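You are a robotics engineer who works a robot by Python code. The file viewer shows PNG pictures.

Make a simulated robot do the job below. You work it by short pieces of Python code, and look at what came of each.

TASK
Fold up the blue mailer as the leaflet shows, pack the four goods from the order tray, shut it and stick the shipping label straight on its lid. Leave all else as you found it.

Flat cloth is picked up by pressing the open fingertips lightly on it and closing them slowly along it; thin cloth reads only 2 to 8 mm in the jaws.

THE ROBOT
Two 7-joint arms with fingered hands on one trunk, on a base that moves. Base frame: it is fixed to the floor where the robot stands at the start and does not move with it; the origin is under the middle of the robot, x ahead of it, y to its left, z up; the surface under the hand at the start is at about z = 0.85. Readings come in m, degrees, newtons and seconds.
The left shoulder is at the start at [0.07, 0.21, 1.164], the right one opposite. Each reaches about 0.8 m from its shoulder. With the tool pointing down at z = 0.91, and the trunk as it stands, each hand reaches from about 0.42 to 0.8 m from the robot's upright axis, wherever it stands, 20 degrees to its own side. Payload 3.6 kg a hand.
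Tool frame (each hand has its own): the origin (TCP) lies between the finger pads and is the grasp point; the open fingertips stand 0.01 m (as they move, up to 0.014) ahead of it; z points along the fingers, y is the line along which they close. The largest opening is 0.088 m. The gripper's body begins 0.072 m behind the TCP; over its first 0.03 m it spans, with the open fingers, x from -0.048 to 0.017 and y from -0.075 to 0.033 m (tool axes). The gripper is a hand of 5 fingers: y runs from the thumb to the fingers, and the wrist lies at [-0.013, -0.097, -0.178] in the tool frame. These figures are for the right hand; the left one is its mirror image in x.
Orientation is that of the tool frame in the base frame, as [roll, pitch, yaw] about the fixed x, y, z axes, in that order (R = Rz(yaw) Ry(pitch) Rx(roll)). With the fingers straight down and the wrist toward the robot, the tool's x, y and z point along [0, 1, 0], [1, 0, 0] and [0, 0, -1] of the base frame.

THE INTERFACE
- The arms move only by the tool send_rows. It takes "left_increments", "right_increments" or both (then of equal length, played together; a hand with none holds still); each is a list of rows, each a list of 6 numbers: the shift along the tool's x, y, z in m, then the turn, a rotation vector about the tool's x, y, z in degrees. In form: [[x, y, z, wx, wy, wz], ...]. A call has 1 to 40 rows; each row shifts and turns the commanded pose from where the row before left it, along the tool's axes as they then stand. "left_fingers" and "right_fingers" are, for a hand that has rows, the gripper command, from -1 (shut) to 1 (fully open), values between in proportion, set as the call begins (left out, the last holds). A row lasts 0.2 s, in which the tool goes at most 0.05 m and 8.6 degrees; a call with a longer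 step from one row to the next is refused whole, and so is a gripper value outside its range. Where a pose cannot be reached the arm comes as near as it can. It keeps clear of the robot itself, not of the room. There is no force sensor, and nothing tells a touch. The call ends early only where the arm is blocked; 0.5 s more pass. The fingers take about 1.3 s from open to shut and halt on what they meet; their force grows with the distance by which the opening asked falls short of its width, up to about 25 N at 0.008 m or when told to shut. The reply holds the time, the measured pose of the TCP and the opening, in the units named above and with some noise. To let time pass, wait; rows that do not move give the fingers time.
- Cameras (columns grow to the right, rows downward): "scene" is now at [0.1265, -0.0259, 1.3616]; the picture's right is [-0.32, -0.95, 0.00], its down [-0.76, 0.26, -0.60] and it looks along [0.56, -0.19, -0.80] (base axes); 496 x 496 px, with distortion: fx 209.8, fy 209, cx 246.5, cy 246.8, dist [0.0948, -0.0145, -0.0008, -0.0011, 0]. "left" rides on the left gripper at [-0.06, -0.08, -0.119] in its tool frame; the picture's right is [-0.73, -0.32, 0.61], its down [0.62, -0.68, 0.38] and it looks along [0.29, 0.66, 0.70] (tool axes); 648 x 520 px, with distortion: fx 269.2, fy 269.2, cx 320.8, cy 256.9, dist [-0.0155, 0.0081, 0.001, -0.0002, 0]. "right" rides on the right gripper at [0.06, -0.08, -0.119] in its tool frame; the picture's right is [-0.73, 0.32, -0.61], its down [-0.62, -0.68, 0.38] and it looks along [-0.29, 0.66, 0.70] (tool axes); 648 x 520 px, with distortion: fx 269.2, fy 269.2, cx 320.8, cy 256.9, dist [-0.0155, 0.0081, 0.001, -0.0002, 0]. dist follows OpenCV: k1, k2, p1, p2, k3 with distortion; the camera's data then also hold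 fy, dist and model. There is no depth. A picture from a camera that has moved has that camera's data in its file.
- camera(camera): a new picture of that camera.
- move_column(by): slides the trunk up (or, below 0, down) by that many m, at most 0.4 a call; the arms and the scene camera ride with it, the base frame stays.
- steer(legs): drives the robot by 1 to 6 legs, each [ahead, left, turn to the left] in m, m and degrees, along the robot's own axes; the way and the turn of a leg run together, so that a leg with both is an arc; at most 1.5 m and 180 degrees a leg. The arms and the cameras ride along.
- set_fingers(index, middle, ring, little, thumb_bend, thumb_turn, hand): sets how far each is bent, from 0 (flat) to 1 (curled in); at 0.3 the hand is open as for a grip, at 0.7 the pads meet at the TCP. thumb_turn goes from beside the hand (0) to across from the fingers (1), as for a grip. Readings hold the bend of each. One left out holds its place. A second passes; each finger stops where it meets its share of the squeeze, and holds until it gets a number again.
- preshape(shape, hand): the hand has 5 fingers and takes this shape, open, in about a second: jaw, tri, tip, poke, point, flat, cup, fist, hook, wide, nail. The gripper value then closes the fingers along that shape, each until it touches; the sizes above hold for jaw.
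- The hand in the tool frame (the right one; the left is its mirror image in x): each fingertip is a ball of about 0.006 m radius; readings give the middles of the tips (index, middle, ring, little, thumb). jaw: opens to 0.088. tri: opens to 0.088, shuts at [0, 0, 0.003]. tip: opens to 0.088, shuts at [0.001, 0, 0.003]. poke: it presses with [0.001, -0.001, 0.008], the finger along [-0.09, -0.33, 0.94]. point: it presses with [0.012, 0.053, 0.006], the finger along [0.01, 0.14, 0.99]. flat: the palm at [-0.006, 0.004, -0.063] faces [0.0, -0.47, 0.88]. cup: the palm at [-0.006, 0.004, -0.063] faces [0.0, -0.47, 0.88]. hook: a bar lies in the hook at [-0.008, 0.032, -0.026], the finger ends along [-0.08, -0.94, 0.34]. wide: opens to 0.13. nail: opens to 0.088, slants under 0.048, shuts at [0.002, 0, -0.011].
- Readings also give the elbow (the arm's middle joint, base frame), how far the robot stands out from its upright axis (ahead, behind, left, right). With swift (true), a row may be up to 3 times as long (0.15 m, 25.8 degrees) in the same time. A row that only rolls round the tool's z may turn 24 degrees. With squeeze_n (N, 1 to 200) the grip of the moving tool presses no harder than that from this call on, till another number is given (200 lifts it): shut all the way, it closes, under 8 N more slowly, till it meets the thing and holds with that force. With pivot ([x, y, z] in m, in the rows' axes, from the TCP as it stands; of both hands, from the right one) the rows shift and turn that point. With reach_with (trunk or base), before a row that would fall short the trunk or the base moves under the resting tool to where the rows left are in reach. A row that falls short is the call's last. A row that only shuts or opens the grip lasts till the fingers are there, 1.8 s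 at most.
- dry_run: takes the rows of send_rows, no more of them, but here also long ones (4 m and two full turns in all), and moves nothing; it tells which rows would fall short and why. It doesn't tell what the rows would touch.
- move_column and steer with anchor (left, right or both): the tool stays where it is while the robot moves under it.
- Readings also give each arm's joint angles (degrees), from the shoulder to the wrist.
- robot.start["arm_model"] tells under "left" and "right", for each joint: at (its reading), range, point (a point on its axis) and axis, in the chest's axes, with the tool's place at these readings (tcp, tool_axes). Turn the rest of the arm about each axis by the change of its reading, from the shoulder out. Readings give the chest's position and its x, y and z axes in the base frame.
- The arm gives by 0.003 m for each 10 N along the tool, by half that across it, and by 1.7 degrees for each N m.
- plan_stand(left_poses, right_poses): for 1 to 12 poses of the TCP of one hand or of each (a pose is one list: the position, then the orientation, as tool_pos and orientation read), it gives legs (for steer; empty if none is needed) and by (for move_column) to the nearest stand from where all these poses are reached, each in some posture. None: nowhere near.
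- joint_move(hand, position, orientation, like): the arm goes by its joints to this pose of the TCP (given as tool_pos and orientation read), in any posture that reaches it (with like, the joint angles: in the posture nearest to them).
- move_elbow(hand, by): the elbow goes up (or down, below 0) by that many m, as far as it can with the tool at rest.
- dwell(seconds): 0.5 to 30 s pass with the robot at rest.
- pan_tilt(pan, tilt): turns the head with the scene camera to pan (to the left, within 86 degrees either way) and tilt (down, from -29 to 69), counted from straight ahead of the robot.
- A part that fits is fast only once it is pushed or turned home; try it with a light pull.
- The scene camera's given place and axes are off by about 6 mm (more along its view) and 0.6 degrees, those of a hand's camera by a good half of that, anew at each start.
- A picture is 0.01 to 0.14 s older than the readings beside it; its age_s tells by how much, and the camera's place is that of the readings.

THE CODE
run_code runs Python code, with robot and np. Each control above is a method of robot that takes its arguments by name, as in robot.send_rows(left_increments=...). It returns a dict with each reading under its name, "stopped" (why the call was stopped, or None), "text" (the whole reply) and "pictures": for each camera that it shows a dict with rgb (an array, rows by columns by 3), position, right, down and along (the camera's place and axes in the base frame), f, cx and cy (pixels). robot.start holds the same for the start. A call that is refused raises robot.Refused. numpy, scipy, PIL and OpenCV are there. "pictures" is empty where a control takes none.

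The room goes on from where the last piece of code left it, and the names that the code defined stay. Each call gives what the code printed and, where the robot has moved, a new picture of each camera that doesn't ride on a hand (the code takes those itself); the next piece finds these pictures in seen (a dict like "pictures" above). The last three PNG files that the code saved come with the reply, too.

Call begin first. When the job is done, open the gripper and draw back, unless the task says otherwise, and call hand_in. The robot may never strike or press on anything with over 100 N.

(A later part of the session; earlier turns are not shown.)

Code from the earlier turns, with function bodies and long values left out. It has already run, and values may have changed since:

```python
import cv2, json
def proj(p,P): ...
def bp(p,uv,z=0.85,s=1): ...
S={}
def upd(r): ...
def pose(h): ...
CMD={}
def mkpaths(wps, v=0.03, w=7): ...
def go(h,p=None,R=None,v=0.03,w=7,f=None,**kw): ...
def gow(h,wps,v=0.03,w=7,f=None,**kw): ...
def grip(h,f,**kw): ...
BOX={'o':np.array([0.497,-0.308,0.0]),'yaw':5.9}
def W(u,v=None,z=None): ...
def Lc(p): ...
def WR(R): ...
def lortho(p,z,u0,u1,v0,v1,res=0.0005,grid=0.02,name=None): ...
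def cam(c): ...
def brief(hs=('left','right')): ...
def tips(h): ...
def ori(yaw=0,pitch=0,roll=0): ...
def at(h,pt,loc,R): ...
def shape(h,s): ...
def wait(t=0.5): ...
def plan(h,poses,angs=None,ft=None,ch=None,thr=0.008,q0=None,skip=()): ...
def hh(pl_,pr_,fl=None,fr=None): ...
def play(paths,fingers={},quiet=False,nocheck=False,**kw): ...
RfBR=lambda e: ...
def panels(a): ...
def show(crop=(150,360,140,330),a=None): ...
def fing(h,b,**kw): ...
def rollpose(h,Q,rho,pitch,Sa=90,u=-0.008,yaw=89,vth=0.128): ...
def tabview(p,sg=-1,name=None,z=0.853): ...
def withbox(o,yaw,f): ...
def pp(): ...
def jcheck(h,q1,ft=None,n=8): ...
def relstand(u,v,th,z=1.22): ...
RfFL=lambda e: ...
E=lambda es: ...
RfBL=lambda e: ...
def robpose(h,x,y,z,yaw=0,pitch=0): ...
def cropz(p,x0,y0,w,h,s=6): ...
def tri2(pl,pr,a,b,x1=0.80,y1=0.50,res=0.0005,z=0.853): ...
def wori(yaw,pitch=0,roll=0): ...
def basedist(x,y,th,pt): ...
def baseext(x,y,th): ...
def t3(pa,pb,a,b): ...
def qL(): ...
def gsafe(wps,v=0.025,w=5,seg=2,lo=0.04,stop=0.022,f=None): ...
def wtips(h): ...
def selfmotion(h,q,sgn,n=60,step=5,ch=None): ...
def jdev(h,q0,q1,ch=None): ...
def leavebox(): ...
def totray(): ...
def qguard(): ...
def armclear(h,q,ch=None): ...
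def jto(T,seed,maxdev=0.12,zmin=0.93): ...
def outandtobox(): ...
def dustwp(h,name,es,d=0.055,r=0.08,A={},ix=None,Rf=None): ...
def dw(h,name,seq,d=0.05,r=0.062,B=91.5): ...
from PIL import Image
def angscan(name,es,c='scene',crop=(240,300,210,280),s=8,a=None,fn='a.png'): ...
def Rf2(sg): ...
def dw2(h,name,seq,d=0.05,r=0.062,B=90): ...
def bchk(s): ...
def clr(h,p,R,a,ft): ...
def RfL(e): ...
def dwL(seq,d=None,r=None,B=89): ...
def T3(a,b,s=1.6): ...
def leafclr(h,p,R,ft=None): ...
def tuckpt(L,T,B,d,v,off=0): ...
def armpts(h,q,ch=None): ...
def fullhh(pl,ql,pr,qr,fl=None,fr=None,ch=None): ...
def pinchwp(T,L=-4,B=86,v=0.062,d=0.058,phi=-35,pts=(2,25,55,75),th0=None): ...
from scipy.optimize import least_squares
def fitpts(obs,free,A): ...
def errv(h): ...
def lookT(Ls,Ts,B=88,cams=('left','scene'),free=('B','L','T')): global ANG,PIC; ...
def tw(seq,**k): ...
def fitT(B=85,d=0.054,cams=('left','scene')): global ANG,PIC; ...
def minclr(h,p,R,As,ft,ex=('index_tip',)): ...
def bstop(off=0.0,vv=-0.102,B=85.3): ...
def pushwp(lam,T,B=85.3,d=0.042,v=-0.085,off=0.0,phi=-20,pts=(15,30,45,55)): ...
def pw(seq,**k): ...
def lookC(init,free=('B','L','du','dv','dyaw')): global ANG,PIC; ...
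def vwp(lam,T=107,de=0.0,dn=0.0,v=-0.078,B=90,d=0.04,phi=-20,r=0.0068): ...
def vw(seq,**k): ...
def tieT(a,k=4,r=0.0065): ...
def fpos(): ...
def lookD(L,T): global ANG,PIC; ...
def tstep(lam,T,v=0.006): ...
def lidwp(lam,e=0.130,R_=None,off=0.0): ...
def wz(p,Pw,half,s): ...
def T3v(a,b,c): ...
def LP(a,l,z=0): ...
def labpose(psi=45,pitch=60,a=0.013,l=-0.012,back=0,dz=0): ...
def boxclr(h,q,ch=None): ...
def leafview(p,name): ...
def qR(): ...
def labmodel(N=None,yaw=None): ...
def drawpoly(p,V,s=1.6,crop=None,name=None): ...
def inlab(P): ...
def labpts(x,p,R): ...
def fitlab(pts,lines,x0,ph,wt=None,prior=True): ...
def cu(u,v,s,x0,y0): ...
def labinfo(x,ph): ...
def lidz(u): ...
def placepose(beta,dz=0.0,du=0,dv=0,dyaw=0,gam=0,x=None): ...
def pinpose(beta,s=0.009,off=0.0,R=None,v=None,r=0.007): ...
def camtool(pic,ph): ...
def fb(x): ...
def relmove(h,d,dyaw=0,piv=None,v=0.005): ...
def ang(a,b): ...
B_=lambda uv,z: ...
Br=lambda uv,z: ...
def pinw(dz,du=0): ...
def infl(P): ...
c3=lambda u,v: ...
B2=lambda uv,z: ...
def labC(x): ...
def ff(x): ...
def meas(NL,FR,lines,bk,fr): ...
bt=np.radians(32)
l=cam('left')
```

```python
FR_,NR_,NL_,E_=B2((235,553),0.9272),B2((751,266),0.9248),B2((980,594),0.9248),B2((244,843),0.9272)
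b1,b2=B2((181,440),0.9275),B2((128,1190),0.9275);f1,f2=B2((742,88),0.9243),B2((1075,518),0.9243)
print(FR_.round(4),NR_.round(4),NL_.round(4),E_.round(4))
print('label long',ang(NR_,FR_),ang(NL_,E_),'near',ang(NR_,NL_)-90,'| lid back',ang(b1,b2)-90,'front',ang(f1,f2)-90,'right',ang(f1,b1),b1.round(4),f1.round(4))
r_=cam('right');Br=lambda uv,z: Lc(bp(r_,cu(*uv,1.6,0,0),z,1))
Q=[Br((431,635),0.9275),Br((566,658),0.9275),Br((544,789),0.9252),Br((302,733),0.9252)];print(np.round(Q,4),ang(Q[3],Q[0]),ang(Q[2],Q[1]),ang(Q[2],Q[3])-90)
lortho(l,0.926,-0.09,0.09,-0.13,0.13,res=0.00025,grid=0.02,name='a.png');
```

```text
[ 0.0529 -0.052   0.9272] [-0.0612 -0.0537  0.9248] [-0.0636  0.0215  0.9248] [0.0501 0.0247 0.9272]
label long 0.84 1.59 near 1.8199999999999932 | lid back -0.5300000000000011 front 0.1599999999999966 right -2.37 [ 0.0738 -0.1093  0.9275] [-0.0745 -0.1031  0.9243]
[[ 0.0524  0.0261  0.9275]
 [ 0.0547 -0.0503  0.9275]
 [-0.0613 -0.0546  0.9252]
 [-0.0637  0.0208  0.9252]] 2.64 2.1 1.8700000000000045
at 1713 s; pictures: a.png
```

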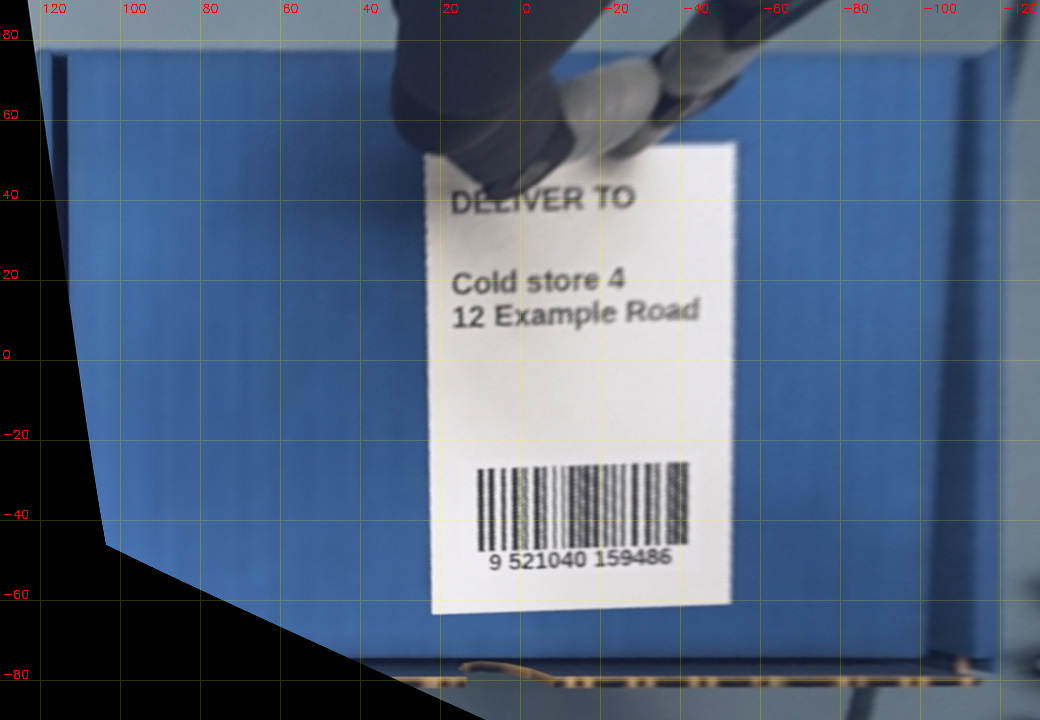

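```python
p,R=CMD['right']
wp=[(p+WR(np.eye(3))@np.array([-0.02,-0.05,0.05]),R),(W(-0.06,-0.17,1.06),ori(50,35))]
plan('right',wp,thr=0.03)
gow('right',wp,v=0.025,w=5)
relmove('left',[0,0,0.05],v=0.015)
go('left',W(-0.005,-0.015,1.0),ori(-20,0),v=0.02,w=6)
shape('left','tip');grip('left',0.5)
ftV=np.array(S['left_fingertips']);print(ftV.round(4),S['left_opening'])
RT=ori(-20,0)
mid=(ftV[0]+ftV[4])/2
def twop(dz,du=0,dv=0,dyaw=0): return at('left',mid,(-0.005+du,-0.015+dv,0.9268+0.007+dz),ori(-20+dyaw,1.0))
plan('left',[twop(0.01),twop(0)],thr=0.02);print(hh(twop(0),pose('right')))
go('left',*twop(0.006),v=0.012);wait(0.5);print(tips('left').round(4))
PIC={c:cam(c) for c in ('left','right')}
Image.fromarray(np.hstack([lortho(PIC[c],0.926,-0.09,0.09,-0.13,0.13,res=0.0004,grid=0.02) for c in ('left','right')])).save('a.png');drawpoly(PIC['right'],None,s=1.6,name='c.png');
```

```text
r [-0.073 -0.084  1.053] [ 21  41 -62 107  77  35 -13] m37 | 
r [-0.06 -0.17  1.06] [ 42  62 -62 114  84 -13 -20] m30 | 
right [-0.0603 -0.1699  1.0584] op 0.0117 err [-0.3  0.1 -1.6] [ 0.3 -0.   0.1] q [ 72  64 -98 114 120   2 -48]
left [0.0433 0.0313 0.9816] op 0.0808 err [-0.3 -1.2  1.9] [-0.  -0.1 -0. ] q [ 73  32 -90  71 103 -42 -39]
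left [-0.0043 -0.0159  1.0021] op 0.0002 err [ 0.7 -0.9  2.1] [-0.2 -0.1 -0. ] q [ 78  30 -96  99  43 -59  65]
[[ 0.0003  0.0377  0.0041]
 [ 0.0068 -0.0026 -0.0387]
 [ 0.0217 -0.0061 -0.0458]
 [ 0.0294 -0.0069 -0.0527]
 [-0.0001 -0.039   0.0023]] 0.0678
l [-0.004 -0.015  0.947] [ 71  28 -97  93  36 -54  67] m27 | index_tip/L:10 thumb_tip/L:12
l [-0.004 -0.015  0.937] [ 69  28 -96  92  34 -54  66] m27 | index_tip/L:0 thumb_tip/L:2 index/L:11 thumb/L:14
('camera', 'index_tip', np.float64(0.098))
left [-0.0039 -0.0143  0.9452] op 0.0677 err [0.6 1.  2.2] [-0.2  0.  -0.1] q [ 71  28 -98  93  36 -54  68]
[[ 3.240e-02 -2.730e-02  9.421e-01]
 [-5.400e-03 -5.100e-03  9.848e-01]
 [-3.000e-03  8.600e-03  9.909e-01]
 [-1.200e-03  1.730e-02  9.967e-01]
 [-4.160e-02  1.000e-04  9.409e-01]]
at 1725 s; pictures: scene, a.png, c.png
```

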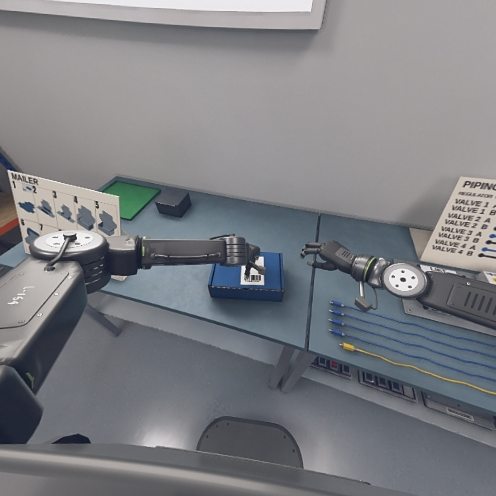

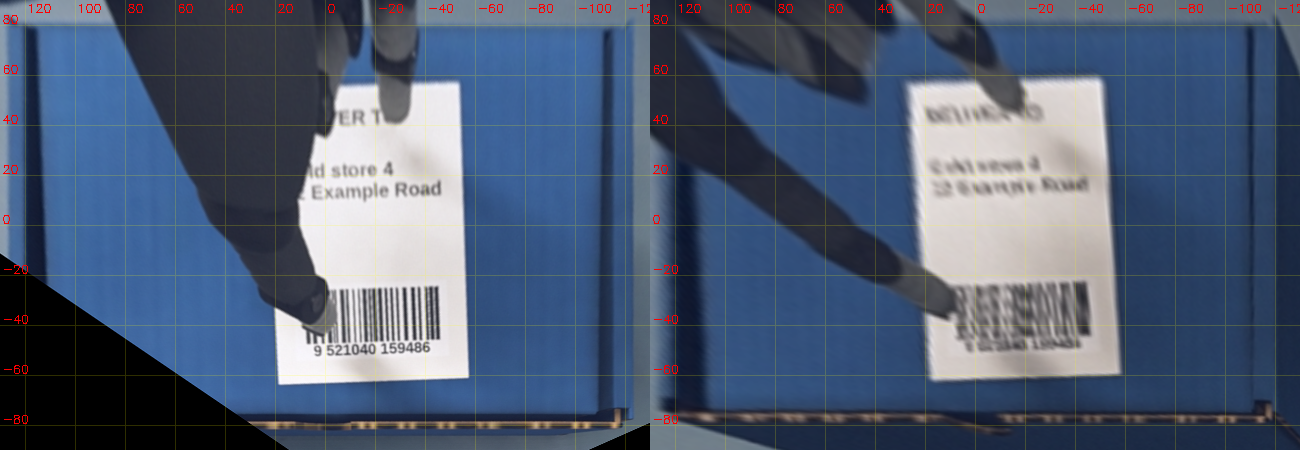

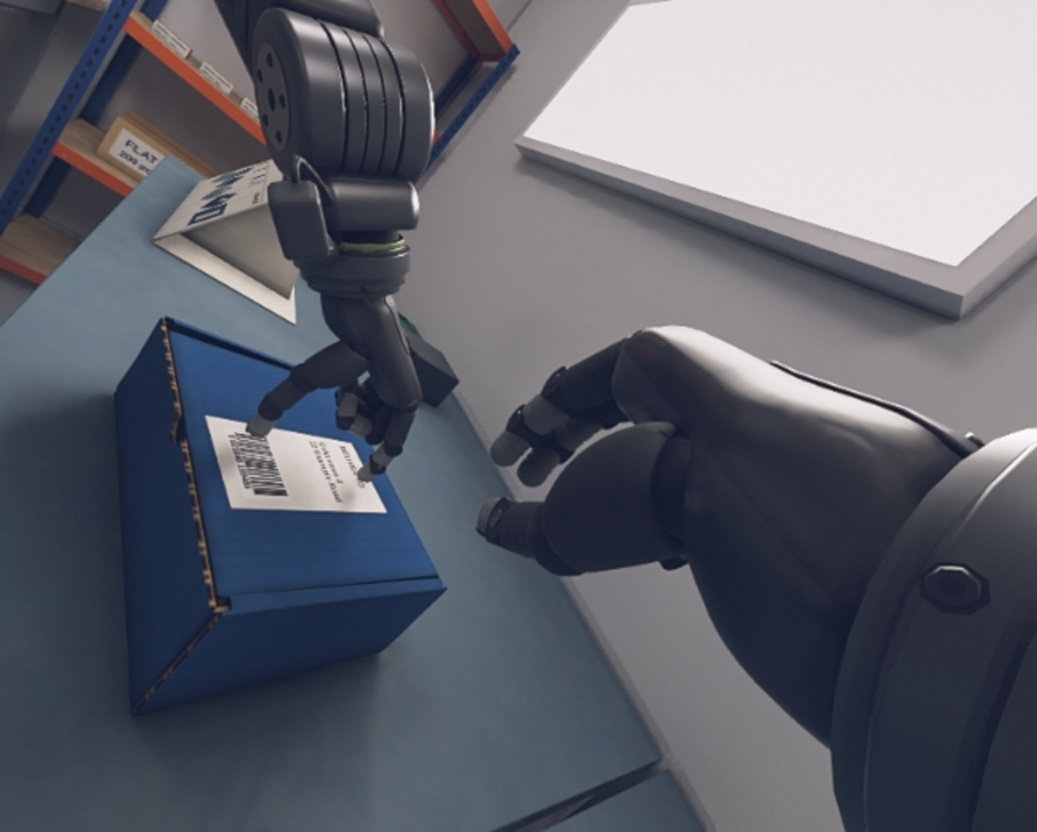

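```python
def corner(p,Pl,win=4):
    g=cv2.cvtColor(p['rgb'],cv2.COLOR_RGB2GRAY).astype(np.float32);uv=proj(p,W(np.array(Pl))).astype(np.float32).reshape(1,1,2)
    cv2.cornerSubPix(g,uv,(8,8),(-1,-1),(3,40,0.001));cv2.cornerSubPix(g,uv,(win,win),(-1,-1),(3,40,0.001));return uv[0,0]
LP3=[(-0.0612,-0.053,0.925),(-0.0636,0.0235,0.925),(0.057,-0.049,0.927)]
def track():
    p=cam('left');return np.array([corner(p,P_) for P_ in LP3]).ravel().round(1)
print(track())
for dz in (-0.004,-0.002,-0.0015,-0.0015):
    p,R=CMD['left'];play(mkpaths({'left':[(p+np.array([0,0,dz]),R)]},0.002,2),{},quiet=True);wait(0.5)
    print(dz,track(),tips('left')[[0,4],2].round(4),errv('left').round(4),S['left_opening'])
```

```text
[478.3 325.5 385.3 459.5 326.6 229. ]
-0.004 [469.6 324.2 369.6 468.9 321.6 227.7] [0.9392 0.938 ] [ 0.0011 -0.001   0.0034] 0.0677
-0.002 [480.2 314.  378.4 462.3 320.9 225.3] [0.9363 0.9351] [0.0007 0.     0.0025] 0.0677
-0.0015 [472.6 323.6 369.4 473.4 319.5 224.7] [0.9354 0.9342] [ 0.0012 -0.0002  0.0031] 0.0677
-0.0015 [472.6 325.8 368.6 476.5 318.6 225.3] [0.9346 0.9333] [ 0.0003 -0.001   0.0038] 0.0677
at 1729 s; pictures: scene
```

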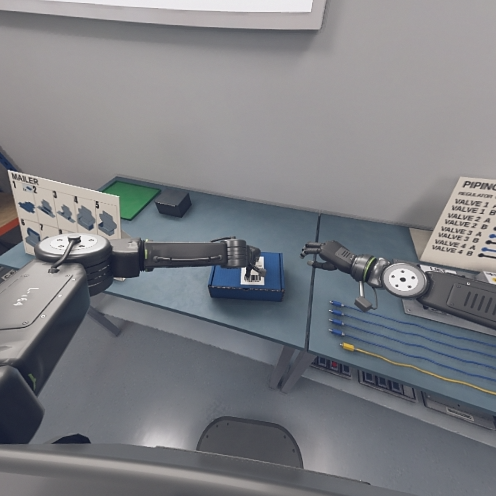

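```python
PIC={c:cam(c) for c in ('left','right')}
drawpoly(PIC['left'],None,s=3,crop=(250,560,190,510),name='b.png');drawpoly(PIC['right'],None,s=6,crop=(110,260,220,340),name='c.png');print(np.round(S['left_fingertips'],4)[[0,4]])
```

```text
[[ 0.0004  0.0386  0.0039]
 [ 0.0006 -0.0403  0.0037]]
at 1729 s; pictures: b.png, c.png
```

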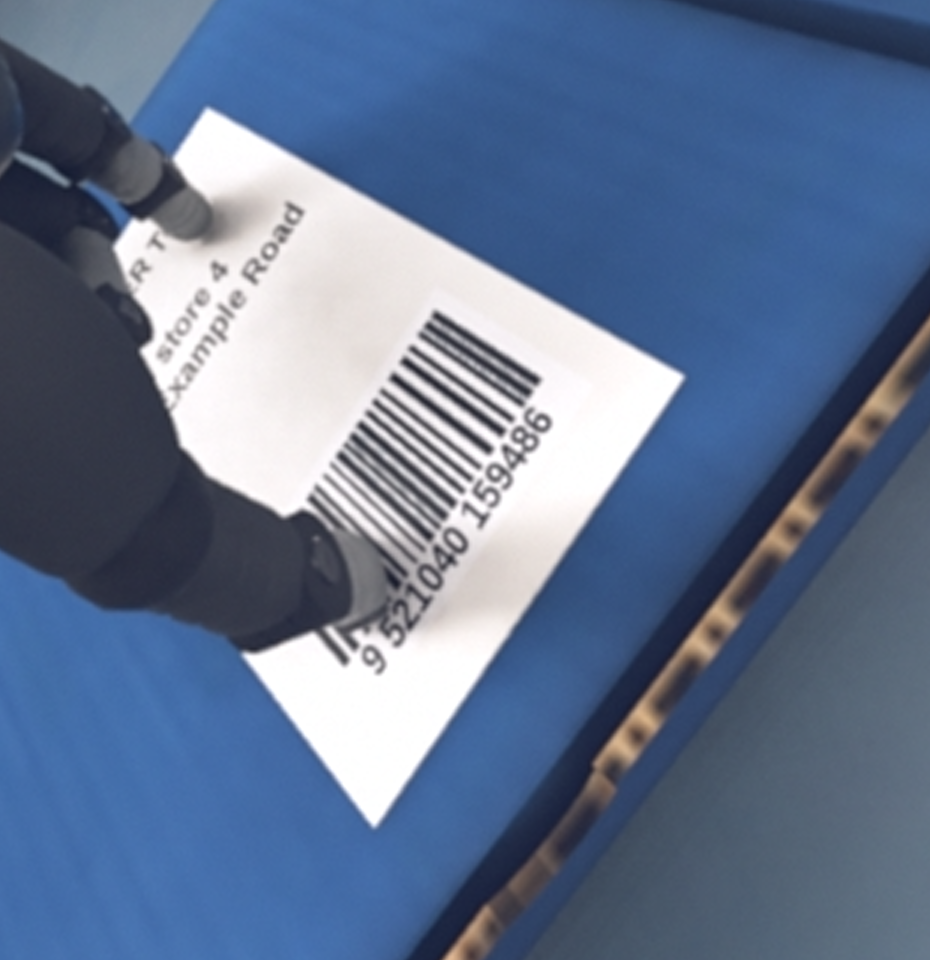

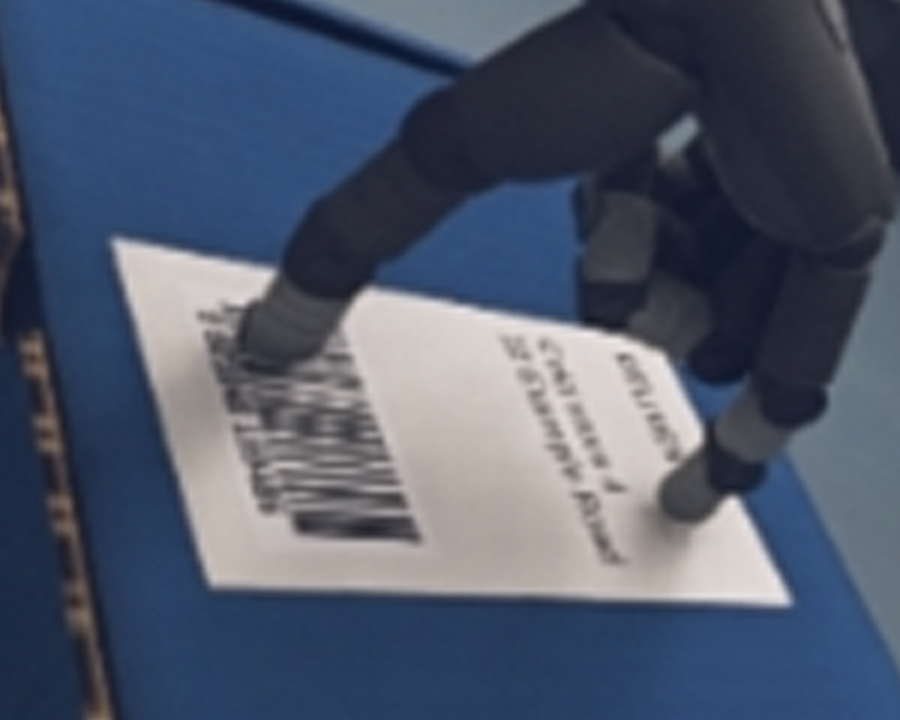

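```python
def subc(p,uv,win=3):
    g=cv2.cvtColor(p['rgb'],cv2.COLOR_RGB2GRAY).astype(np.float32);q=np.array(uv,np.float32).reshape(1,1,2)
    cv2.cornerSubPix(g,q,(win,win),(-1,-1),(3,40,0.001));return q[0,0]
prev=PIC['left'];P0=np.array([cu(685,376,3,250,190),cu(375,829,3,250,190),cu(208,107,3,250,190),cu(597,768,3,250,190)],np.float32)
def lk(a,b,P):
    ga,gb=[cv2.cvtColor(x['rgb'],cv2.COLOR_RGB2GRAY) for x in (a,b)]
    Q,st,e=cv2.calcOpticalFlowPyrLK(ga,gb,P.reshape(-1,1,2),None,winSize=(19,19),maxLevel=1);return Q.reshape(-1,2)
for i in range(4):
    p,R=CMD['left'];play(mkpaths({'left':[(p+np.array([0,0,-0.001]),R)]},0.002,2),{},quiet=True);wait(0.5)
    c_=cam('left');Q=lk(prev,c_,P0);print(np.linalg.norm(Q-P0,axis=1).round(2),tips('left')[[0,4],2].round(4),errv('left').round(4),S['left_opening']);
    stall=np.linalg.norm(Q-P0,axis=1)[1]<0.8
    prev,P0=c_,Q
    if stall: break
PIC={c:cam(c) for c in ('left','right')}
drawpoly(PIC['left'],None,s=3,crop=(250,560,190,510),name='b.png');drawpoly(PIC['right'],None,s=6,crop=(110,260,220,340),name='c.png');
```

```text
[1.01 1.11 0.16 1.01] [0.9351 0.933 ] [-0.     -0.0009  0.0046] 0.0677
[1.28 1.19 0.9  1.6 ] [0.9345 0.9321] [ 0.0003 -0.0006  0.0047] 0.066
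[3.61 2.98 2.59 3.38] [0.9357 0.9348] [ 0.0019 -0.0009  0.0072] 0.0576
[6.67 6.9  2.29 4.27] [0.9355 0.9339] [ 0.0005 -0.0013  0.0082] 0.066
at 1734 s; pictures: scene, b.png, c.png
```

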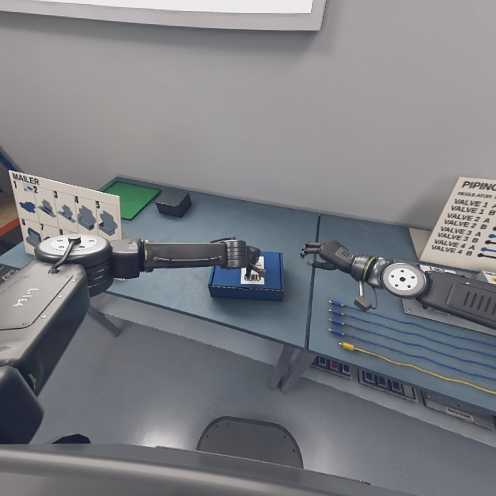

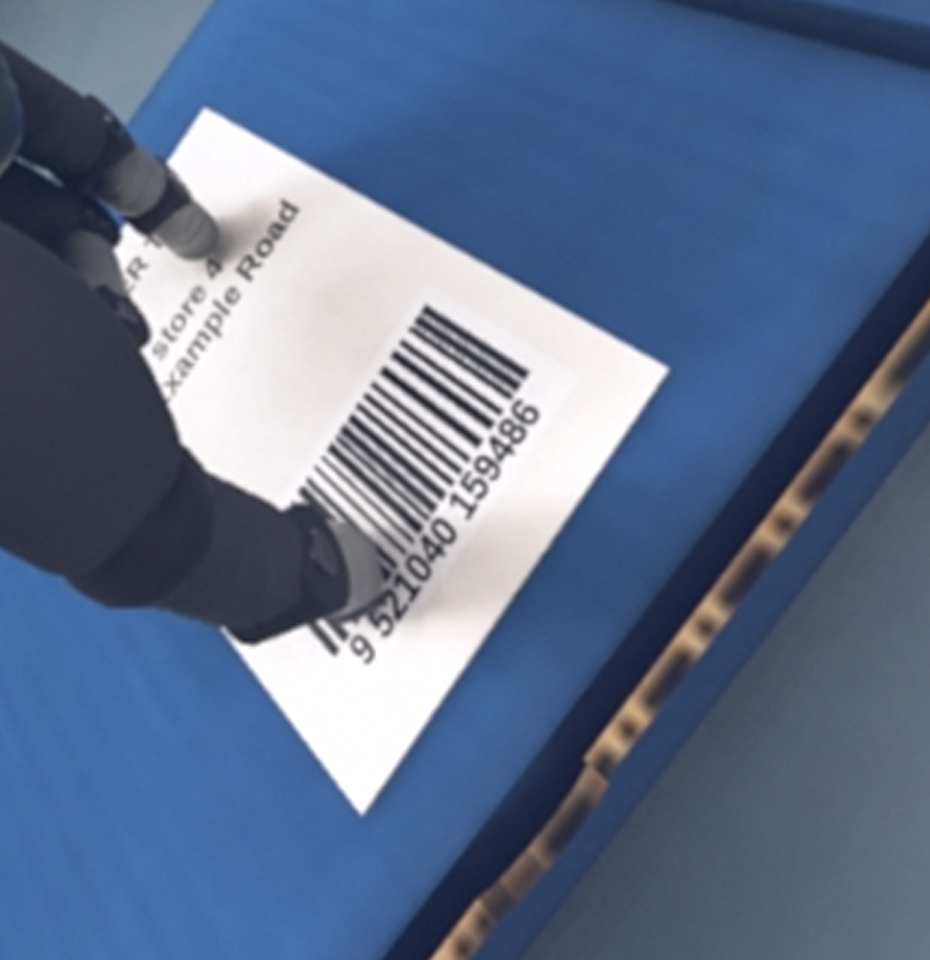

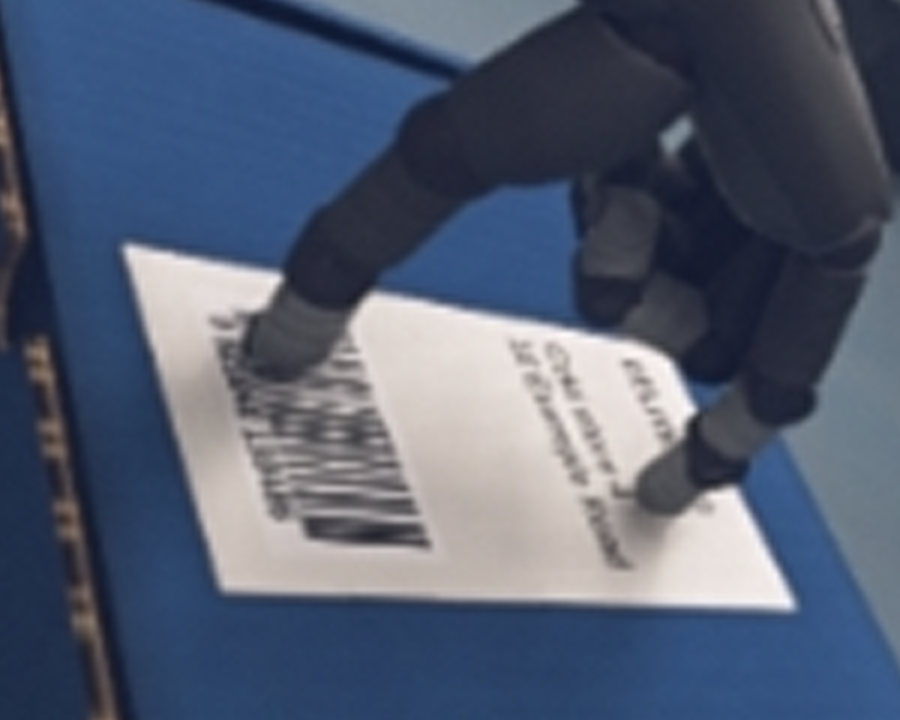

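```python
def orth(p): return lortho(p,0.926,-0.09,0.09,-0.13,0.13,res=0.0004,grid=0.02)
o1=orth(PIC['left'])
relmove('left',[0,0,0.0015],v=0.001)
relmove('left',[0.002,-0.002,0],-2.3,W(-0.005,-0.015,0.93),v=0.001);wait(0.5)
PIC={c:cam(c) for c in ('left','right')}
Image.fromarray(np.hstack([o1,orth(PIC['left'])])).save('a.png');print(S['left_opening'])
```

```text
left [-0.0038 -0.0156  0.9364] op 0.0655 err [ 0.7 -0.3  4.9] [-0.4 -0.5 -0. ] q [  71   28 -100   92   34  -52   69]
left [-8.000e-04 -1.820e-02  9.369e-01] op 0.0654 err [ 1.7 -0.9  5.4] [-0.1 -0.5  0.1] q [  71   28 -100   91   35  -50   66]
0.0639
at 1737 s; pictures: scene, a.png
```

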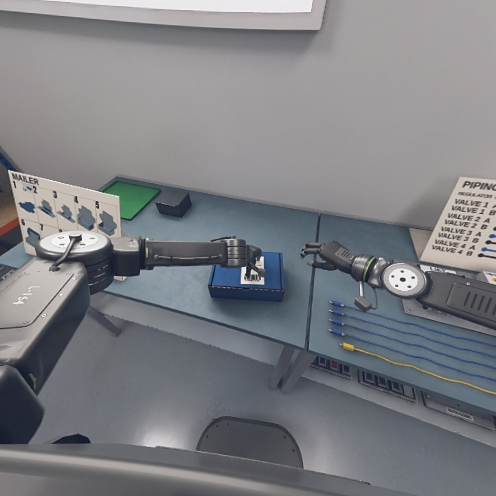

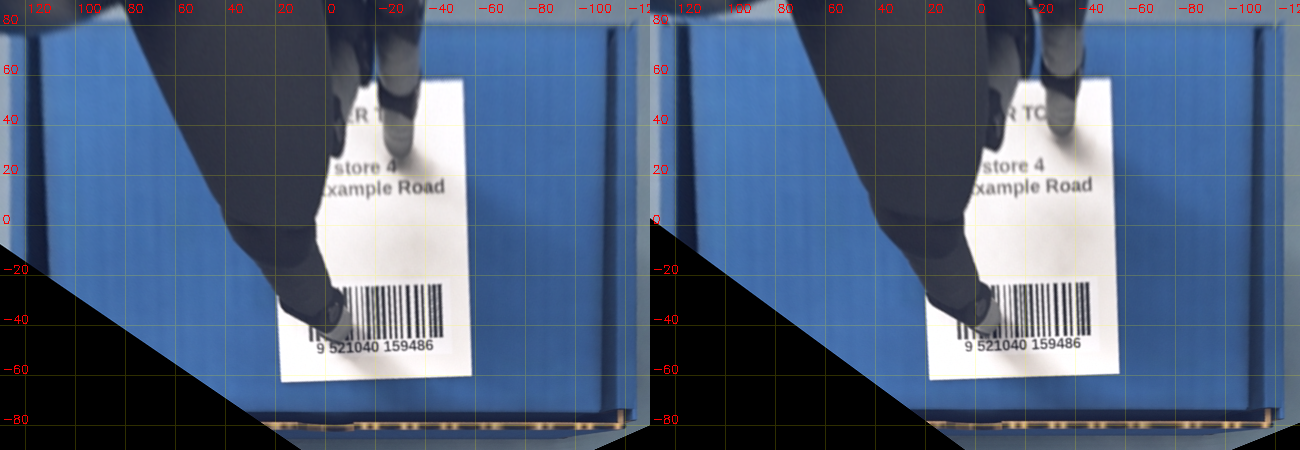

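```python
brief()
print(BOX)
```

```text
left [-6.000e-04 -1.860e-02  9.368e-01] op 0.0639 err [ 1.8 -1.2  5.3] [-0.2 -0.6  0.2] q [  71   28 -100   91   35  -50   67]
right [-0.0614 -0.169   1.0582] op 0.0117 err [-1.4  1.  -1.8] [ 0.3 -0.   0.1] q [ 72  64 -98 114 120   2 -48]
{'o': array([ 0.42234875, -0.4410161 ,  0.        ]), 'yaw': 18.747170961899048}
at 1737 s; pictures: none, as the robot has not moved
```

```python
print(tips('left'))
relmove('left',[0,0,0.02],v=0.005)
relmove('left',[0,0,0.04],v=0.015)
wait(1)
brief()
p=cam('left')
Image.fromarray(orth(p)).save('o1.png')
drawpoly(p,None,1.6,None,'l1.png');
```

```text
[[ 3.71142959e-02 -3.23171101e-02  9.35115524e-01]
 [-1.31492533e-03 -9.82594041e-03  9.76479182e-01]
 [ 8.79742584e-04  3.98747954e-03  9.82645450e-01]
 [ 3.54117418e-03  1.36149091e-02  9.88480635e-01]
 [-3.72694949e-02 -3.66572198e-03  9.33895023e-01]]
left [-0.0018 -0.0181  0.955 ] op 0.0679 err [ 0.7 -0.8  3.5] [-0.2 -0.2 -0.1] q [ 73  28 -99  94  37 -52  66]
left [-2.000e-04 -1.800e-02  9.956e-01] op 0.0681 err [ 2.3 -0.6  4.1] [-0.1 -0.2 -0.1] q [ 77  30 -98  97  42 -56  64]
left [-4.000e-04 -1.770e-02  9.954e-01] op 0.0681 err [ 2.1 -0.4  3.9] [-0.2 -0.2 -0.1] q [ 77  30 -98  97  42 -56  64]
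right [-0.0611 -0.1692  1.058 ] op 0.0117 err [-1.1  0.8 -2. ] [ 0.3 -0.   0.1] q [ 72  64 -98 114 120   2 -48]
at 1740 s; pictures: scene, o1.png, l1.png
```

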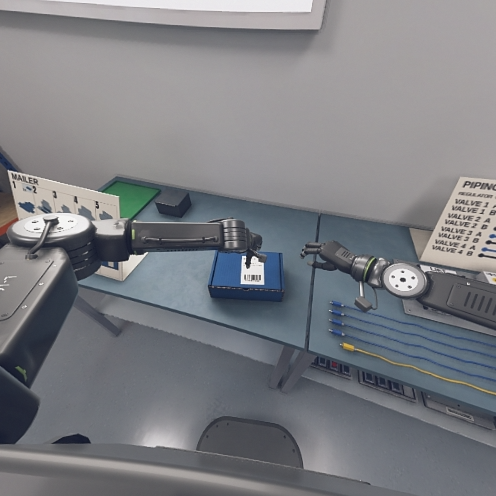

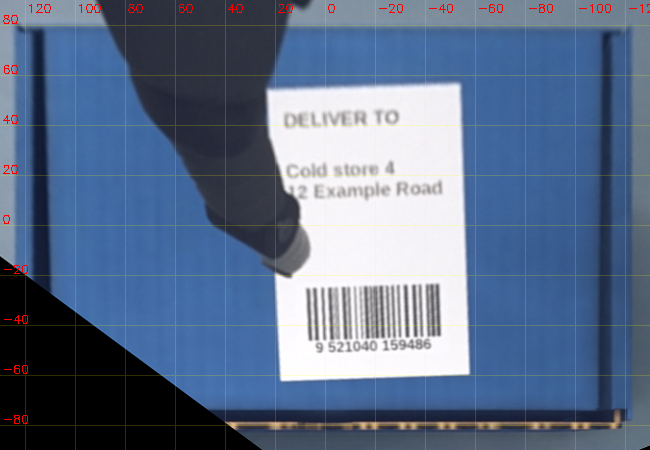

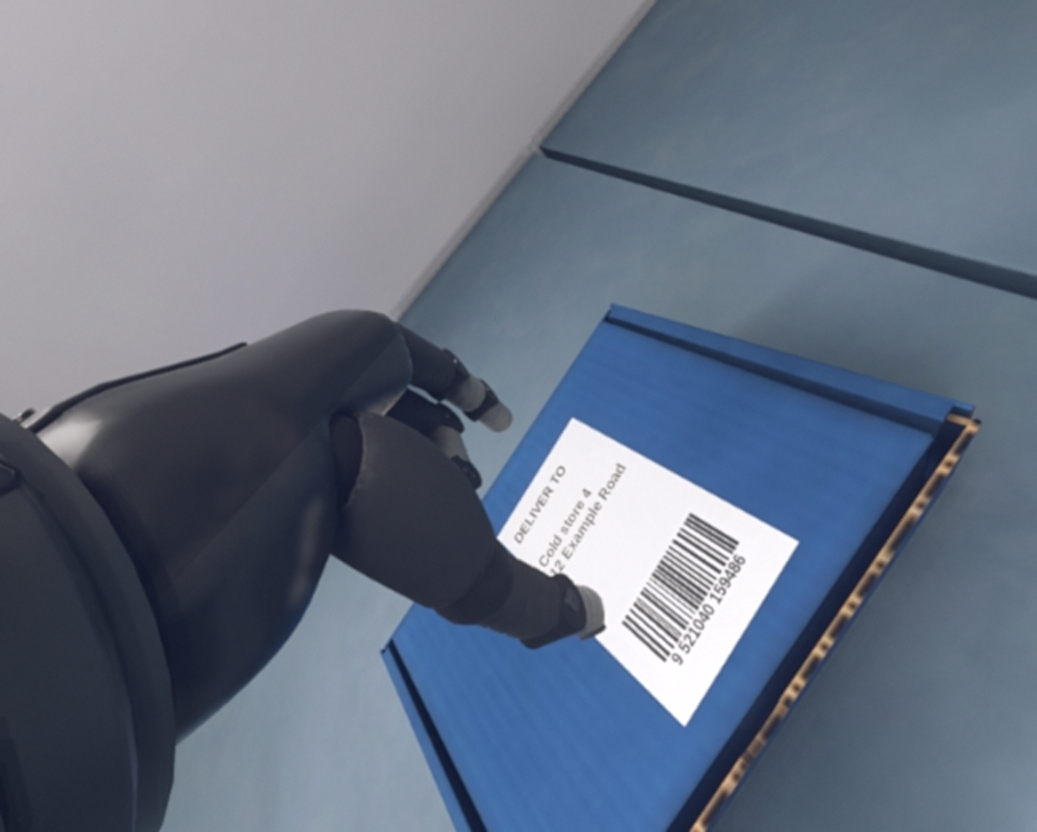

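```python
print(mid)
wp=[(twop(0.03,0.001,0,35))]
print(Lc(wp[0][0]))
try:
    print(plan('left',[twop(0.03,0.001,0,35),twop(-0.003,0.001,0,35)]))
except Exception as e: print('plan err',e)
```

```text
[ 1.0e-04 -6.5e-04  3.2e-03]
[-0.00340031 -0.01494284  0.96701086]
l [-0.003 -0.015  0.967] [  88   15 -117   91   46  -71  111] m10 | 
l [-0.003 -0.015  0.934] [  85   13 -120   87   44  -68  114] m13 | thumb_tip/L:-2 index_tip/L:-1
[  84.69319533   12.7265836  -120.20634579   86.85374326   44.35573761
  -68.03570309  113.52964467]
at 1740 s; pictures: none, as the robot has not moved
```

```python
def pressat(du,dv,dyaw,depth=0.005):
    go('left',*twop(0.02,du,dv,dyaw),v=0.02,w=5)
    e0=errv('left').copy()
    go('left',*twop(0.004,du,dv,dyaw),v=0.006,w=2)
    e0=errv('left').copy();print('free err',np.round(e0*1000,1),'tips',np.round(tips('left')[[0,4]],4).tolist())
    dz=0.004
    while dz>-0.016:
        dz-=0.002
        go('left',*twop(dz,du,dv,dyaw),v=0.002,w=2)
        e=errv('left')
        print(round(dz,4),np.round((e-e0)*1000,1),np.round(tips('left')[[0,4]],4).tolist(),S['left_opening'])
        if (e-e0)[2]>0.003: break
    wait(1.5)
    go('left',*twop(0.02,du,dv,dyaw),v=0.006,w=2)
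pressat(0.001,0.018,20)
p=cam('left')
Image.fromarray(orth(p)).save('o1.png')
```

```text
left [-0.0027  0.0042  0.9581] op 0.0681 err [0.7 1.3 1.1] [-0.3 -0.4  0.1] q [ 70  27 -96  96  31 -70  86]
left [-0.0023  0.0023  0.9434] op 0.0681 err [ 1.1 -0.6  2.4] [-0.2 -0.4 -0.2] q [ 70  26 -98  94  30 -68  87]
free err [ 1.1 -0.6  2.4] tips [[0.0368, 0.0022, 0.9421], [-0.0408, 0.0022, 0.9391]]
left [-0.0027  0.0024  0.9416] op 0.0681 err [ 0.7 -0.5  2.6] [-0.2 -0.4 -0.2] q [ 70  26 -98  94  30 -68  87]
0.002 [-0.4  0.1  0.2] [[0.0364, 0.0023, 0.9403], [-0.0411, 0.0024, 0.9373]] 0.0681
left [-0.0022  0.0018  0.9398] op 0.0681 err [ 1.2 -1.1  2.8] [-0.2 -0.4 -0.2] q [ 69  26 -98  93  30 -68  87]
0.0 [ 0.2 -0.5  0.4] [[0.037, 0.0017, 0.9385], [-0.0406, 0.0018, 0.9355]] 0.0681
left [-0.0033  0.0028  0.9371] op 0.0681 err [ 0.1 -0.1  2.1] [-0.2 -0.4 -0.2] q [ 69  26 -98  93  30 -67  87]
-0.002 [-1.   0.5 -0.3] [[0.0358, 0.0028, 0.9358], [-0.0417, 0.0028, 0.9328]] 0.0681
left [-0.0032  0.0023  0.9367] op 0.0681 err [ 0.2 -0.6  3.7] [-0.1 -0.3  0.1] q [ 69  26 -98  93  30 -67  87]
-0.004 [-0.9 -0.   1.3] [[0.0359, 0.0024, 0.9354], [-0.0416, 0.002, 0.9324]] 0.0681
left [-0.0021  0.0022  0.9375] op 0.0637 err [ 1.4 -0.7  6.5] [ 0.  -0.7  0.1] q [ 69  26 -98  92  29 -67  87]
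-0.006 [ 0.3 -0.1  4.1] [[0.0371, 0.0023, 0.9365], [-0.042, 0.002, 0.934]] 0.0637
left [-0.003   0.0032  0.9597] op 0.0671 err [0.4 0.3 2.7] [-0.1 -0.3  0.1] q [ 71  27 -96  96  32 -70  86]
at 1748 s; pictures: scene, o1.png
```

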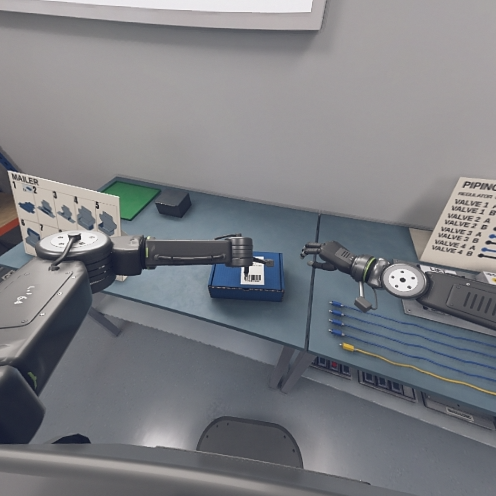

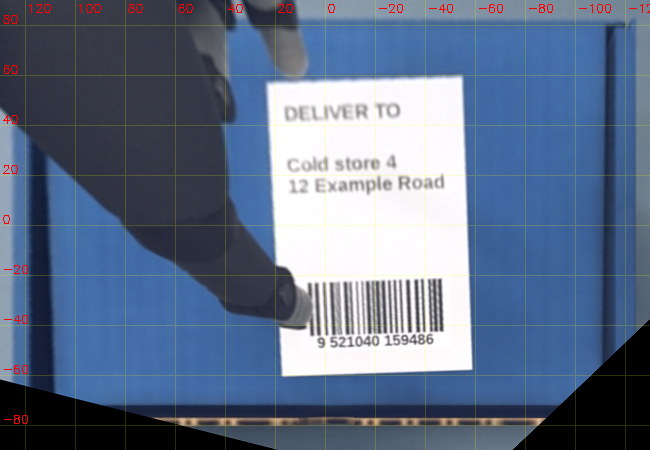

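```python
def twop(dz,du=0,dv=0,dyaw=0): return at('left',mid,(-0.005+du,-0.015+dv,0.9268+0.007+dz),ori(-20+dyaw,-1.5))
pressat(0.003,0.02,20)
pressat(0.003,-0.022,20)
p=cam('left')
Image.fromarray(orth(p)).save('o1.png')
```

```text
left [-8.000e-04  4.700e-03  9.597e-01] op 0.0671 err [ 0.5 -0.2  2.7] [-0.3 -0.2 -0. ] q [ 71  27 -96  94  36 -69  83]
left [-0.0011  0.0053  0.9433] op 0.0671 err [0.1 0.4 2.3] [-0.3 -0.2 -0. ] q [ 70  26 -96  92  34 -68  84]
free err [0.1 0.4 2.3] tips [[0.0379, 0.0053, 0.9401], [-0.0411, 0.0055, 0.9409]]
left [4.000e-04 4.800e-03 9.426e-01] op 0.0671 err [ 1.7 -0.1  3.6] [-0.3 -0.2 -0. ] q [ 69  26 -96  92  34 -67  83]
0.002 [ 1.5 -0.4  1.3] [[0.0395, 0.0049, 0.9394], [-0.0395, 0.0051, 0.9402]] 0.0671
left [2.000e-04 2.900e-03 9.395e-01] op 0.0671 err [ 1.5 -2.   2.5] [-0.3 -0.2 -0. ] q [ 69  26 -96  91  34 -67  84]
0.0 [ 1.3 -2.3  0.2] [[0.0392, 0.003, 0.9363], [-0.0398, 0.0031, 0.9371]] 0.0671
left [-2.000e-04  3.500e-03  9.386e-01] op 0.0685 err [ 1.  -1.4  3.6] [-0.2 -0.4 -0.2] q [ 69  26 -96  91  33 -67  84]
-0.002 [ 0.9 -1.8  1.3] [[0.0388, 0.0034, 0.9356], [-0.0402, 0.0038, 0.936]] 0.0685
left [1.000e-04 3.800e-03 9.386e-01] op 0.0687 err [ 1.3 -1.1  5.6] [-0.1 -0.6 -0. ] q [ 69  26 -96  91  33 -67  84]
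-0.004 [ 1.2 -1.5  3.3] [[0.0391, 0.0038, 0.9357], [-0.0399, 0.004, 0.9359]] 0.0687
left [-5.000e-04  4.100e-03  9.591e-01] op 0.0688 err [ 0.8 -0.8  2.1] [-0.3 -0.2  0.2] q [ 72  27 -96  94  36 -69  84]
left [ 4.000e-04 -3.790e-02  9.603e-01] op 0.0688 err [ 1.7 -0.8  3.3] [-0.3 -0.2  0.2] q [ 71  20 -95  89  36 -71  84]
left [ 4.000e-04 -3.850e-02  9.434e-01] op 0.0688 err [ 1.7 -1.4  2.4] [-0.2 -0.1 -0. ] q [ 70  19 -97  87  35 -69  85]
free err [ 1.7 -1.4  2.4] tips [[0.0393, -0.0385, 0.938], [-0.0396, -0.0382, 0.941]]
left [-0.0013 -0.0382  0.9416] op 0.0688 err [-0.  -1.1  2.6] [-0.2 -0.1 -0. ] q [ 70  19 -97  87  35 -69  85]
0.002 [-1.7  0.3  0.2] [[0.0376, -0.0382, 0.9362], [-0.0413, -0.038, 0.9392]] 0.0688
left [-8.000e-04 -3.700e-02  9.395e-01] op 0.0688 err [0.5 0.1 2.5] [-0.2 -0.1 -0. ] q [ 70  19 -97  87  34 -69  85]
0.0 [-1.2  1.5  0.1] [[0.0381, -0.037, 0.9341], [-0.0408, -0.0368, 0.9371]] 0.0688
left [-8.000e-04 -3.700e-02  9.393e-01] op 0.0687 err [0.5 0.1 4.3] [-0.  -0.2  0.1] q [ 70  19 -97  87  34 -69  85]
-0.002 [-1.2  1.5  1.9] [[0.0381, -0.037, 0.934], [-0.0407, -0.0368, 0.9368]] 0.0687
left [-5.000e-04 -3.780e-02  9.371e-01] op 0.065 err [ 0.7 -0.7  4.1] [-0.1 -0.6 -0. ] q [ 70  19 -97  86  34 -69  85]
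-0.004 [-0.9  0.6  1.7] [[0.0378, -0.0383, 0.9339], [-0.0405, -0.0376, 0.9344]] 0.065
left [-7.000e-04 -3.830e-02  9.374e-01] op 0.0684 err [ 0.6 -1.2  6.4] [-0.1 -0.7 -0. ] q [ 69  19 -97  86  34 -69  86]
-0.006 [-1.1  0.2  4. ] [[0.0384, -0.0369, 0.9332], [-0.0406, -0.0381, 0.9346]] 0.0684
left [ 0.     -0.0372  0.9608] op 0.0688 err [ 1.3 -0.1  3.8] [-0.1 -0.1 -0. ] q [ 71  20 -95  89  36 -71  84]
at 1763 s; pictures: scene, o1.png
```

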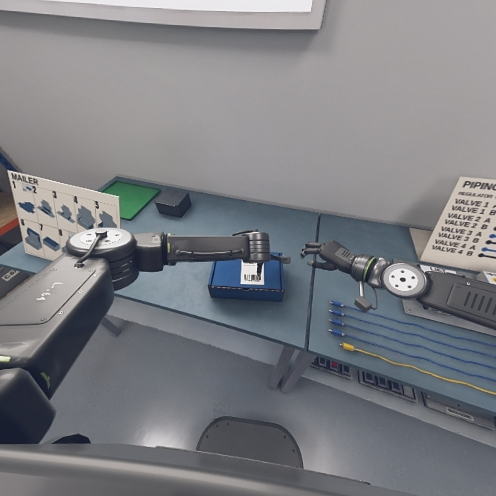

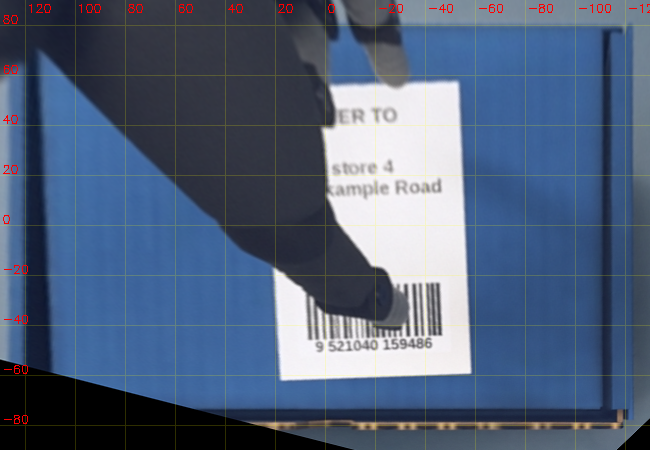

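```python
go('left',*twop(0.03,0.003,0,20),v=0.02)
grip('left',-0.6)
wait(0.5)
print(tips('left'))
pressat(0.003,0.0,20)
go('left',*twop(0.07,0.003,0,20),v=0.02)
p=cam('left')
Image.fromarray(orth(p)).save('o1.png')
drawpoly(p,None,1.6,None,'l1.png');
```

```text
left [-1.000e-04 -1.550e-02  9.701e-01] op 0.0688 err [ 1.1 -0.4  3.1] [-0.2 -0.2 -0. ] q [ 73  24 -96  93  37 -71  84]
[[ 0.01510469 -0.01721345  0.96763232]
 [-0.00155387 -0.00802553  1.01013625]
 [-0.00468507  0.00588833  1.0165907 ]
 [-0.00573608  0.01429936  1.02240362]
 [-0.0160141  -0.0156886   0.9671899 ]]
left [-0.0016 -0.014   0.9594] op 0.0169 err [-0.4  1.1  2.4] [-0.1 -0.1 -0. ] q [ 72  24 -96  92  36 -70  84]
left [-5.000e-04 -1.380e-02  9.431e-01] op 0.0169 err [0.7 1.3 2.1] [-0.1 -0.1 -0. ] q [ 70  23 -96  90  34 -69  84]
free err [0.7 1.3 2.1] tips [[0.0146, -0.0156, 0.9403], [-0.0165, -0.014, 0.9399]]
left [-2.000e-04 -1.640e-02  9.417e-01] op 0.0169 err [ 1.  -1.3  2.7] [-0.1 -0.1 -0. ] q [ 70  23 -96  90  34 -68  84]
0.002 [ 0.3 -2.5  0.6] [[0.0149, -0.0181, 0.9389], [-0.0162, -0.0166, 0.9385]] 0.0169
left [ 1.000e-04 -1.570e-02  9.415e-01] op 0.0169 err [ 1.4 -0.6  4.5] [-0.1 -0.1 -0. ] q [ 70  23 -96  89  34 -68  84]
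0.0 [ 0.6 -1.9  2.4] [[0.0152, -0.0175, 0.9387], [-0.0159, -0.0159, 0.9383]] 0.0169
left [ 7.000e-04 -1.640e-02  9.398e-01] op 0.0174 err [ 2.  -1.3  4.8] [-0.1 -0.1  0.1] q [ 70  22 -96  89  34 -68  84]
-0.002 [ 1.3 -2.5  2.7] [[0.0145, -0.0165, 0.9362], [-0.0153, -0.0166, 0.9366]] 0.0174
left [ 7.000e-04 -1.670e-02  9.399e-01] op 0.0159 err [ 2.  -1.6  6.9] [-0.2 -0.4 -0. ] q [ 69  22 -96  89  34 -68  84]
-0.004 [ 1.2 -2.9  4.8] [[0.0145, -0.0168, 0.9363], [-0.0153, -0.0169, 0.9366]] 0.0159
left [ 7.000e-04 -1.630e-02  9.615e-01] op 0.0169 err [ 1.9 -1.2  4.5] [-0.2 -0.2 -0. ] q [ 72  23 -96  92  36 -70  84]
left [-0.0013 -0.0165  1.0105] op 0.0169 err [-0.1 -1.4  3.5] [-0.2 -0.2 -0. ] q [ 80  24 -99  96  43 -72  86]
at 1775 s; pictures: scene, o1.png, l1.png
```

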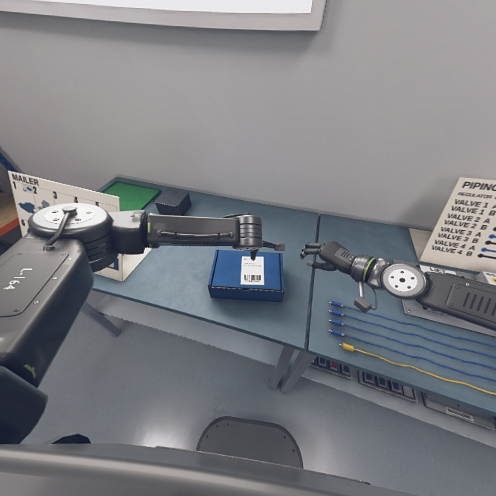

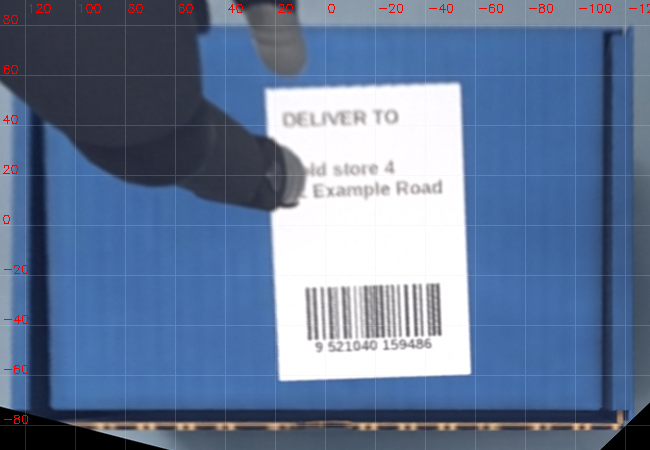

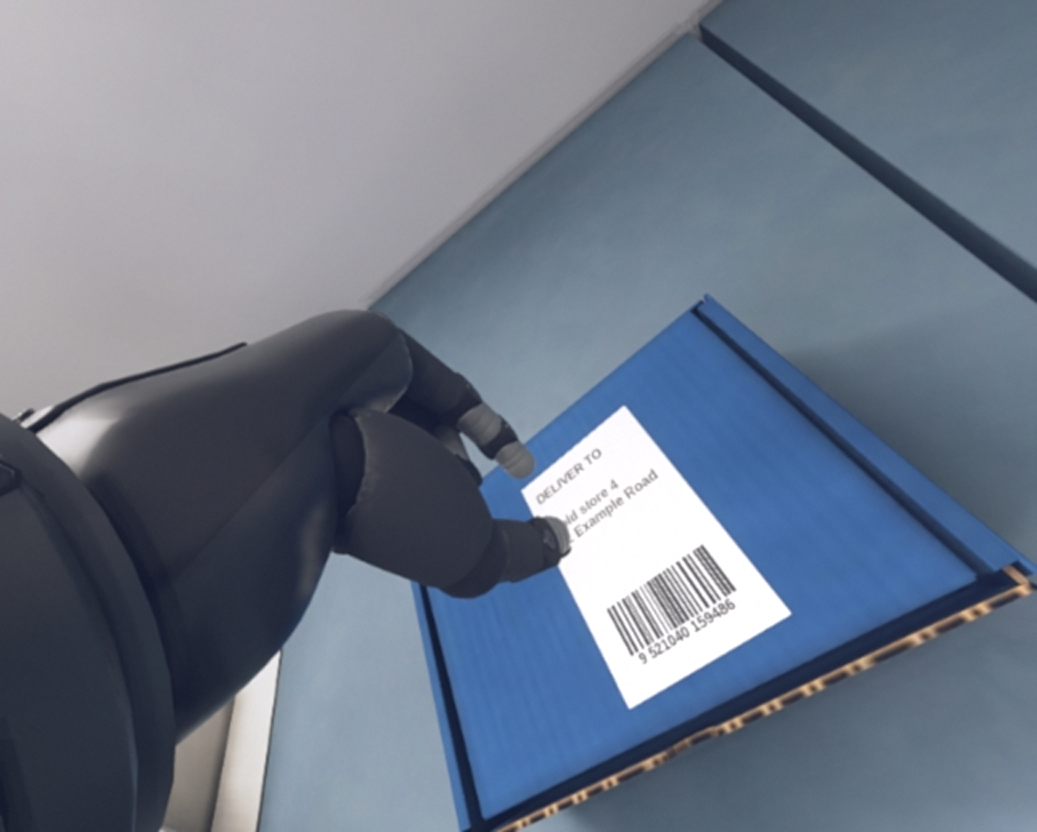

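```python
print(armclear('left',qL()))
plan('left',[(W(0.0,-0.015,1.06),ori(-10,10)),(W(0.0,0.03,1.10),ori(-20,20)),(W(0.0,0.05,1.14),ori(-25,25))])
plan('right',[(W(-0.06,-0.17,1.10),ori(50,35)),(W(-0.04,-0.18,1.14),ori(40,35))])
print(S['left_elbow'],S['right_elbow'] if 'right_elbow' in S else None)
```

```text
0.299734549379976
l [-0.    -0.015  1.06 ] [  90   29 -107  106   36  -65   89] m16 | 
l [-0.    0.03  1.1 ] [  88   45 -102  117   25  -55   80] m26 | 
l [-0.    0.05  1.14] [ 87  52 -96 120  26 -49  72] m24 | 
r [-0.06 -0.17  1.1 ] [  90   64 -113  117  121    3  -41] m27 | 
r [-0.04 -0.18  1.14] [ 115   59 -136  121  147   17  -53] m11 | 
[0.1528, -0.2551, 1.2572] [0.2451, -1.0418, 1.2501]
at 1775 s; pictures: none, as the robot has not moved
```

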